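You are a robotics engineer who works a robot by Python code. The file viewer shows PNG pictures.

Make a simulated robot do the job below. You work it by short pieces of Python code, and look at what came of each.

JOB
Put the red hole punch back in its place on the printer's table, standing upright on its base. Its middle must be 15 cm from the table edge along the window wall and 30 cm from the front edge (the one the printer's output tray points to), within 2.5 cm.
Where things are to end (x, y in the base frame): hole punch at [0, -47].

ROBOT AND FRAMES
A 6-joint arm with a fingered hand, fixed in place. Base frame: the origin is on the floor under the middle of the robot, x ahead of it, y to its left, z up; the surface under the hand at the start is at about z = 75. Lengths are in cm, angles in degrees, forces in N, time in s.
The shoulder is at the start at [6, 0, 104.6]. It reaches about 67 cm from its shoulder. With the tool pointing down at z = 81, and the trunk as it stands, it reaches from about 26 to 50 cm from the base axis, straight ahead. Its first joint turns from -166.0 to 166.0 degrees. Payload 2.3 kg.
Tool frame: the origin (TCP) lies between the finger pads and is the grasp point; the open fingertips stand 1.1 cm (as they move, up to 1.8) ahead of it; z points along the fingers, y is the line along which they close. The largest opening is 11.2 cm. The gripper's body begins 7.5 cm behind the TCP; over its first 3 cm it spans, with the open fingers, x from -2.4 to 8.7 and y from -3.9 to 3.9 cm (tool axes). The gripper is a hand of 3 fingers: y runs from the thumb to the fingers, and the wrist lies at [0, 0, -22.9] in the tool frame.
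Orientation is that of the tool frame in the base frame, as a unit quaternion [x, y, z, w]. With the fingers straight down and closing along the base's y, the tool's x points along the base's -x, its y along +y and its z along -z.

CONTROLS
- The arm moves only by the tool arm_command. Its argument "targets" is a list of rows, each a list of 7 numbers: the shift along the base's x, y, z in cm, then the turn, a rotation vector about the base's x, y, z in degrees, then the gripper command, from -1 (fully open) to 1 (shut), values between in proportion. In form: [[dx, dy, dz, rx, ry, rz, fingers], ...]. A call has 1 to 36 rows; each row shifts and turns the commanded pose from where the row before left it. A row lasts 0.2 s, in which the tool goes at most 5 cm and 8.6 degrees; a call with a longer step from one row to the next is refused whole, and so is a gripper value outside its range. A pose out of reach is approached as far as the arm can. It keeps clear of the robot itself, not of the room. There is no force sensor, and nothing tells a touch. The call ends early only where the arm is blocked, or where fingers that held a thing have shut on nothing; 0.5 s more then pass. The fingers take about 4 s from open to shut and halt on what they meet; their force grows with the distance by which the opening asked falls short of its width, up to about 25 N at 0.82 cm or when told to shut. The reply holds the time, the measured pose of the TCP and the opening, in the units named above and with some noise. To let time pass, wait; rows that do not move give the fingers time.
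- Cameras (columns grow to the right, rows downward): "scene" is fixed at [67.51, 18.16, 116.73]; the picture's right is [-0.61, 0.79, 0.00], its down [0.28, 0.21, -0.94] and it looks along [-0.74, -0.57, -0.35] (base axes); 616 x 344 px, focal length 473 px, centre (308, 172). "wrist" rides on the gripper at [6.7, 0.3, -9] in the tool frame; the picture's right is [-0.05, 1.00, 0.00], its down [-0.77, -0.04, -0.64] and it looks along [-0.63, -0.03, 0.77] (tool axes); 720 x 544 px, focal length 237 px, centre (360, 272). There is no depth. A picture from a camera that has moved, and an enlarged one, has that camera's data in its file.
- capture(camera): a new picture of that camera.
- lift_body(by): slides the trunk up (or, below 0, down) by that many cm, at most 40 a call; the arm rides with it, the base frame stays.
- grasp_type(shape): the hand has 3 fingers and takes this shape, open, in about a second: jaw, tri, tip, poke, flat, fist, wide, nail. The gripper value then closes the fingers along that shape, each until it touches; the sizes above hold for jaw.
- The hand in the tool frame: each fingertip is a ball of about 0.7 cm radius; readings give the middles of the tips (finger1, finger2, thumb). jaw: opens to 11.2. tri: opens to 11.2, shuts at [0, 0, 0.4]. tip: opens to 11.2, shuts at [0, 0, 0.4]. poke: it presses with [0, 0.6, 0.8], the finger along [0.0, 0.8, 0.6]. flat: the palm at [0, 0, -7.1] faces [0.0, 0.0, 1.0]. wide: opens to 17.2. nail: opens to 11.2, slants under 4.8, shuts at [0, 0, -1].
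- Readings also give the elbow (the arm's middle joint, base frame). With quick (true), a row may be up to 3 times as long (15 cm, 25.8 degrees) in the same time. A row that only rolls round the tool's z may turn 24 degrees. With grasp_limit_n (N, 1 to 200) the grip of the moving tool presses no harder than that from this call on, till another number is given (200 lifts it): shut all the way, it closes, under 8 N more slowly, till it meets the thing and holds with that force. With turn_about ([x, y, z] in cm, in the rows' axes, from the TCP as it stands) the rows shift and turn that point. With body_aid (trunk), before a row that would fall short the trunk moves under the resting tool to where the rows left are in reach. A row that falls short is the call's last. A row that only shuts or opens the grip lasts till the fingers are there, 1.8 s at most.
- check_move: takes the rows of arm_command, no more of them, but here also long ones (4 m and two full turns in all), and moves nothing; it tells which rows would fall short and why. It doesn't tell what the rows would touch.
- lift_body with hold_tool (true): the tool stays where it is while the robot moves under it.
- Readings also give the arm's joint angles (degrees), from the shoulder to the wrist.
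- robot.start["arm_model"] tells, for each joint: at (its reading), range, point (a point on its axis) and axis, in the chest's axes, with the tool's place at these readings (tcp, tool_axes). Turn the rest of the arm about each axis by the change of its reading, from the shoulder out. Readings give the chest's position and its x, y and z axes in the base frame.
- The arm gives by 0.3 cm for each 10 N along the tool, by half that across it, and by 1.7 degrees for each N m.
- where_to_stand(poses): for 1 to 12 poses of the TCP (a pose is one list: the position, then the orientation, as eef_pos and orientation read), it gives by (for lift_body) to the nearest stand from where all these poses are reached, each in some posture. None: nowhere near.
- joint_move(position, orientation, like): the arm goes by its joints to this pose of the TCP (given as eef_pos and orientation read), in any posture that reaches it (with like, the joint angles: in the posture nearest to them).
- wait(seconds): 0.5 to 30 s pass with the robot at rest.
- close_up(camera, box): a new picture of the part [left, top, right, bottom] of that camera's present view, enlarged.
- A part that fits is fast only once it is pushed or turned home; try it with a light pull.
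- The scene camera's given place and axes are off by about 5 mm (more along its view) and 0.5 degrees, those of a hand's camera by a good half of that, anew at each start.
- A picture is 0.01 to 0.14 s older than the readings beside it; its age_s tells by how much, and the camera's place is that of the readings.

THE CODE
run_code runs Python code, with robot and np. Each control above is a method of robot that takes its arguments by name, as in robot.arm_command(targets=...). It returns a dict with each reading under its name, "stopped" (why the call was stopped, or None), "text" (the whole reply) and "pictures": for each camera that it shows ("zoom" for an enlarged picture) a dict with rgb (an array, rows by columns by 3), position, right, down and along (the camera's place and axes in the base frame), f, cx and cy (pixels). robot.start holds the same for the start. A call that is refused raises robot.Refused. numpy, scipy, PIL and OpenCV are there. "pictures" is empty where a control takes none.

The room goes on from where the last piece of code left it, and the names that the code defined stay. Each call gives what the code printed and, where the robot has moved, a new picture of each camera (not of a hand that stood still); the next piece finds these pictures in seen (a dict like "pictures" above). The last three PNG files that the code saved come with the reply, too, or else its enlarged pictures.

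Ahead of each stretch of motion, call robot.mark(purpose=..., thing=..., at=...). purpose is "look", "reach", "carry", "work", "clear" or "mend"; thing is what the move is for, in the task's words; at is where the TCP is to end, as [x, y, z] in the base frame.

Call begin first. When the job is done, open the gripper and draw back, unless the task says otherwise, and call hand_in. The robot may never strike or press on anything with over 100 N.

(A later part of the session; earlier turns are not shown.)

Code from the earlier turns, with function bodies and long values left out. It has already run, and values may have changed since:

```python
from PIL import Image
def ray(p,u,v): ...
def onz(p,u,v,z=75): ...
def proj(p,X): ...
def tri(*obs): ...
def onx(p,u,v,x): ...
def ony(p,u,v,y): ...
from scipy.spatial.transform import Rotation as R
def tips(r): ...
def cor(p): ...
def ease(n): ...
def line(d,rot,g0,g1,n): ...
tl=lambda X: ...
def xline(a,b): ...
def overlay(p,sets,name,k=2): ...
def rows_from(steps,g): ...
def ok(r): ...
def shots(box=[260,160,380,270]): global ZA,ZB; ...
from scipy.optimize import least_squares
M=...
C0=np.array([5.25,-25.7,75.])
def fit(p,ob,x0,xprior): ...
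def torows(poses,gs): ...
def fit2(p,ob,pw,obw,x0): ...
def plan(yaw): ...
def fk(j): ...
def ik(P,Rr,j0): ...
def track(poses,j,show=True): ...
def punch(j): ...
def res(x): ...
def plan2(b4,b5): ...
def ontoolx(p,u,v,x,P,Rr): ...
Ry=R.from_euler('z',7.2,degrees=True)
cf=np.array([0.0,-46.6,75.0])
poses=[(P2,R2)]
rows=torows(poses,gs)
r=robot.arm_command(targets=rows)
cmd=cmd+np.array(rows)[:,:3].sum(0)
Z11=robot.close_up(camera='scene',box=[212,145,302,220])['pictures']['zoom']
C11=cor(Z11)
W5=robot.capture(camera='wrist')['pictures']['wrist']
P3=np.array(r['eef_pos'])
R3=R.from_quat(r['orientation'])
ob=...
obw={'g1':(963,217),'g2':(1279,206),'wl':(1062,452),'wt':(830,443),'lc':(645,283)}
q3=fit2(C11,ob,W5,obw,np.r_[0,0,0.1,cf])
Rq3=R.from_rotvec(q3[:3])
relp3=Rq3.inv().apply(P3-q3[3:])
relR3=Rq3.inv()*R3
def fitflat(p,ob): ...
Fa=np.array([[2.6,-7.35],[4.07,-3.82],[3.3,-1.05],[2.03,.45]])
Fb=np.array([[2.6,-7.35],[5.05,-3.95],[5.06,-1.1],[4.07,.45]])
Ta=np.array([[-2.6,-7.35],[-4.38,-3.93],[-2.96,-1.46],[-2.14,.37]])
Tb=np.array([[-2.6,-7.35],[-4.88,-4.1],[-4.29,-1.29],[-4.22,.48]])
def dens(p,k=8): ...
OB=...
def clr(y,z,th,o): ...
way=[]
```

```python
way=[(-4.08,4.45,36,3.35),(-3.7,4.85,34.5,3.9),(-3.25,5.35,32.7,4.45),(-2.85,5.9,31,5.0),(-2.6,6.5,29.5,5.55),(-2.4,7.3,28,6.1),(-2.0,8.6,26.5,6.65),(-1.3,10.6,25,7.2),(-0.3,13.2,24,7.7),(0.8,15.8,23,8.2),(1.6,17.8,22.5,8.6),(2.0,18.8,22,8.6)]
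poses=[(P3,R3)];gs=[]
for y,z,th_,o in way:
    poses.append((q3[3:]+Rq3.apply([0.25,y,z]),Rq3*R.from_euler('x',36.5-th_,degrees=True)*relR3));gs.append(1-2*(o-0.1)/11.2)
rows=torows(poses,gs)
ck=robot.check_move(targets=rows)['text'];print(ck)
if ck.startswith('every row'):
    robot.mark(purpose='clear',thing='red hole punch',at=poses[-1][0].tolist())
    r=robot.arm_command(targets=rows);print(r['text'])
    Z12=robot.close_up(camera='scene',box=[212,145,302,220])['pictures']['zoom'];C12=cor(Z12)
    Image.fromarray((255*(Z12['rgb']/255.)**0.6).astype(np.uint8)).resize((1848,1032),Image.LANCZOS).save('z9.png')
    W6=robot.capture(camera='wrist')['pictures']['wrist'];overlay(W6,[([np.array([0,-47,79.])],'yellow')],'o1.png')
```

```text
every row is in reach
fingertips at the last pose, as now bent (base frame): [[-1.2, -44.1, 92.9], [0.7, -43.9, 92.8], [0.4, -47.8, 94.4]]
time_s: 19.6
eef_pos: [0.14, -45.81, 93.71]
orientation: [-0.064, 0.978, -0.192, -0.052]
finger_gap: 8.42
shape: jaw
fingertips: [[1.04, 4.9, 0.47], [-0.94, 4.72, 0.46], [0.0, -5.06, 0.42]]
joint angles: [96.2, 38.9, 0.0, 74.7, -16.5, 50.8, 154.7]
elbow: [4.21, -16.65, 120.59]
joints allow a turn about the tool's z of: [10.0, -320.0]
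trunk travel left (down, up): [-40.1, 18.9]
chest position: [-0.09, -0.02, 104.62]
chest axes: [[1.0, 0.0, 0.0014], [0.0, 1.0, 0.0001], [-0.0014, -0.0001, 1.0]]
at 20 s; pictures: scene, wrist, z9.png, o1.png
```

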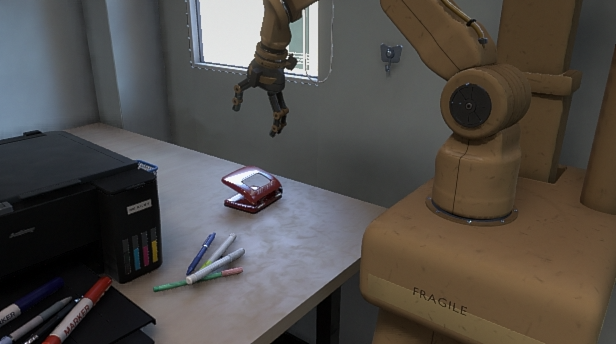

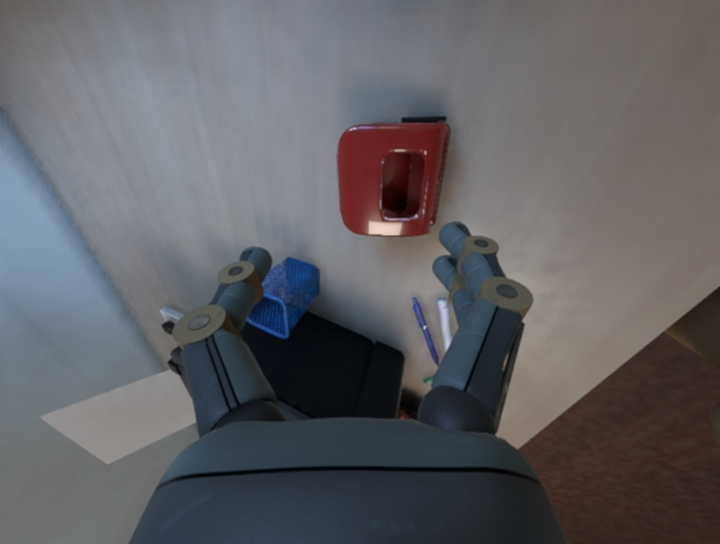

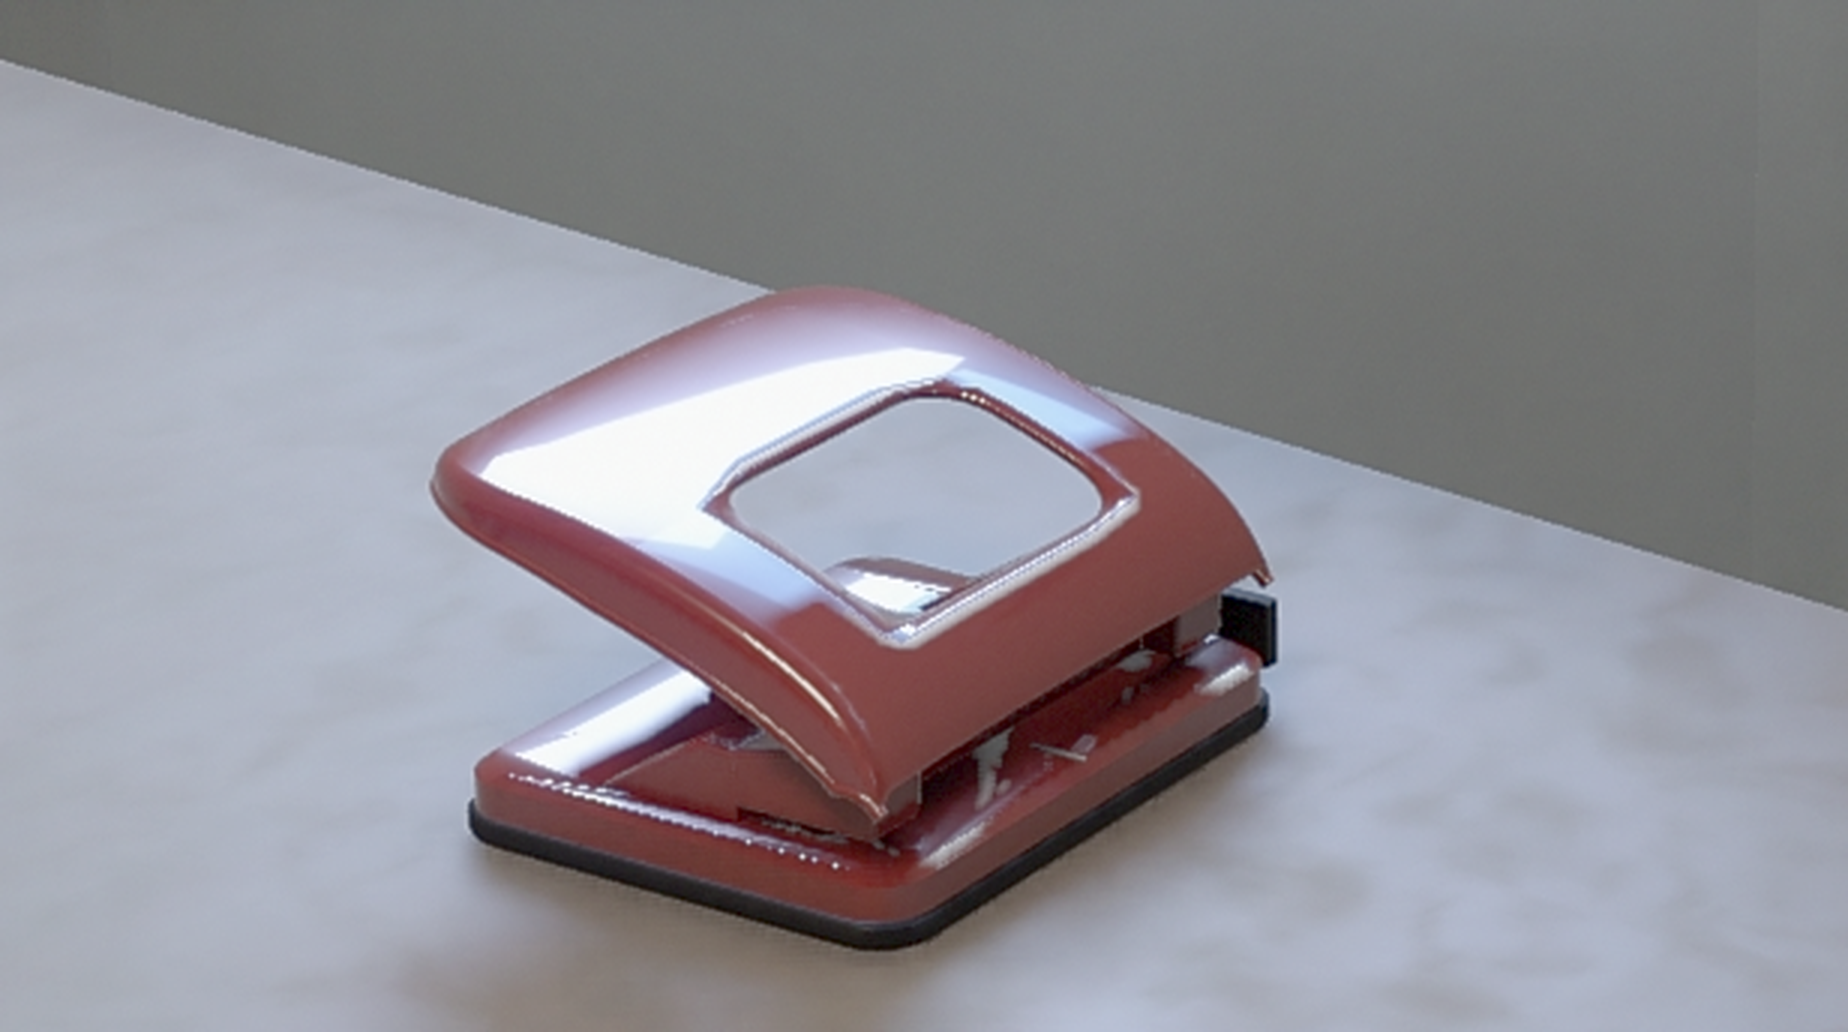

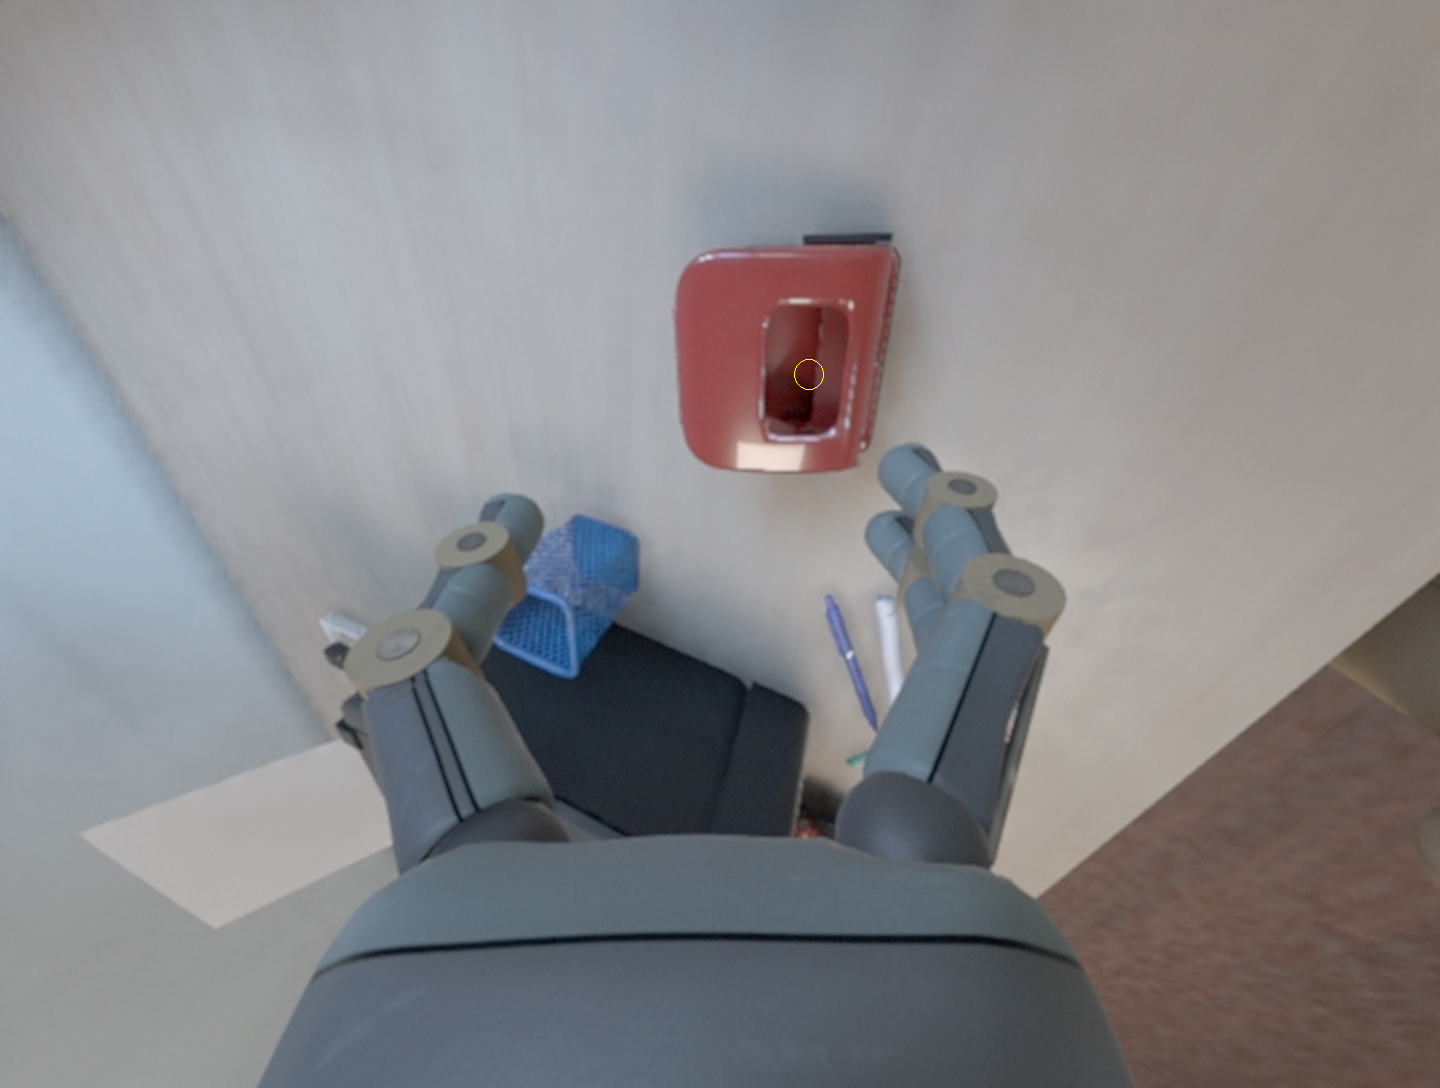

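```python
hn,e1=tri((C12,882/3,812/3),(W6,858/2,460/2));hf,e2=tri((C12,1270/3,579/3),(W6,893/2,246/2));print(hn,e1,hf,e2)
u=(hn-hf)[:2];u/=np.linalg.norm(u);v=np.array([-u[1],u[0]]);mid=(hn+hf)[:2]/2
print('base middle',mid-3.75*v,'outline middle',mid-4.45*v)
print('lever tip',onz(W6,678/2,370/2,80.2),'base front',onz(W6,885/2,355/2,75.3))
print('front edge',onz(W6,1439/2,573/2),onz(W6,1040/2,897/2))
print('window edge',onz(C12,0,60/3),onz(C12,1847/3,608/3),onz(C12,1847/3,608/3,75.28))
```

```text
[  4.2  -43.52  77.26] [0.22, 0.22] [ -5.77 -44.56  77.44] [0.32, 0.32]
base middle [ -0.4  -47.77] outline middle [ -0.32 -48.47]
lever tip [  0.8  -53.47  80.2 ] base front [ -0.8  -43.94  75.3 ]
front edge [  3.86 -18.14  75.  ] [ 40.66 -18.03  75.  ]
window edge [-16.5  -88.16  75.  ] [-15.36 -39.61  75.  ] [-14.8  -39.22  75.28]
at 20 s; pictures: none, as the robot has not moved
```

Request:
hand_in()

```text
Handed in.
```

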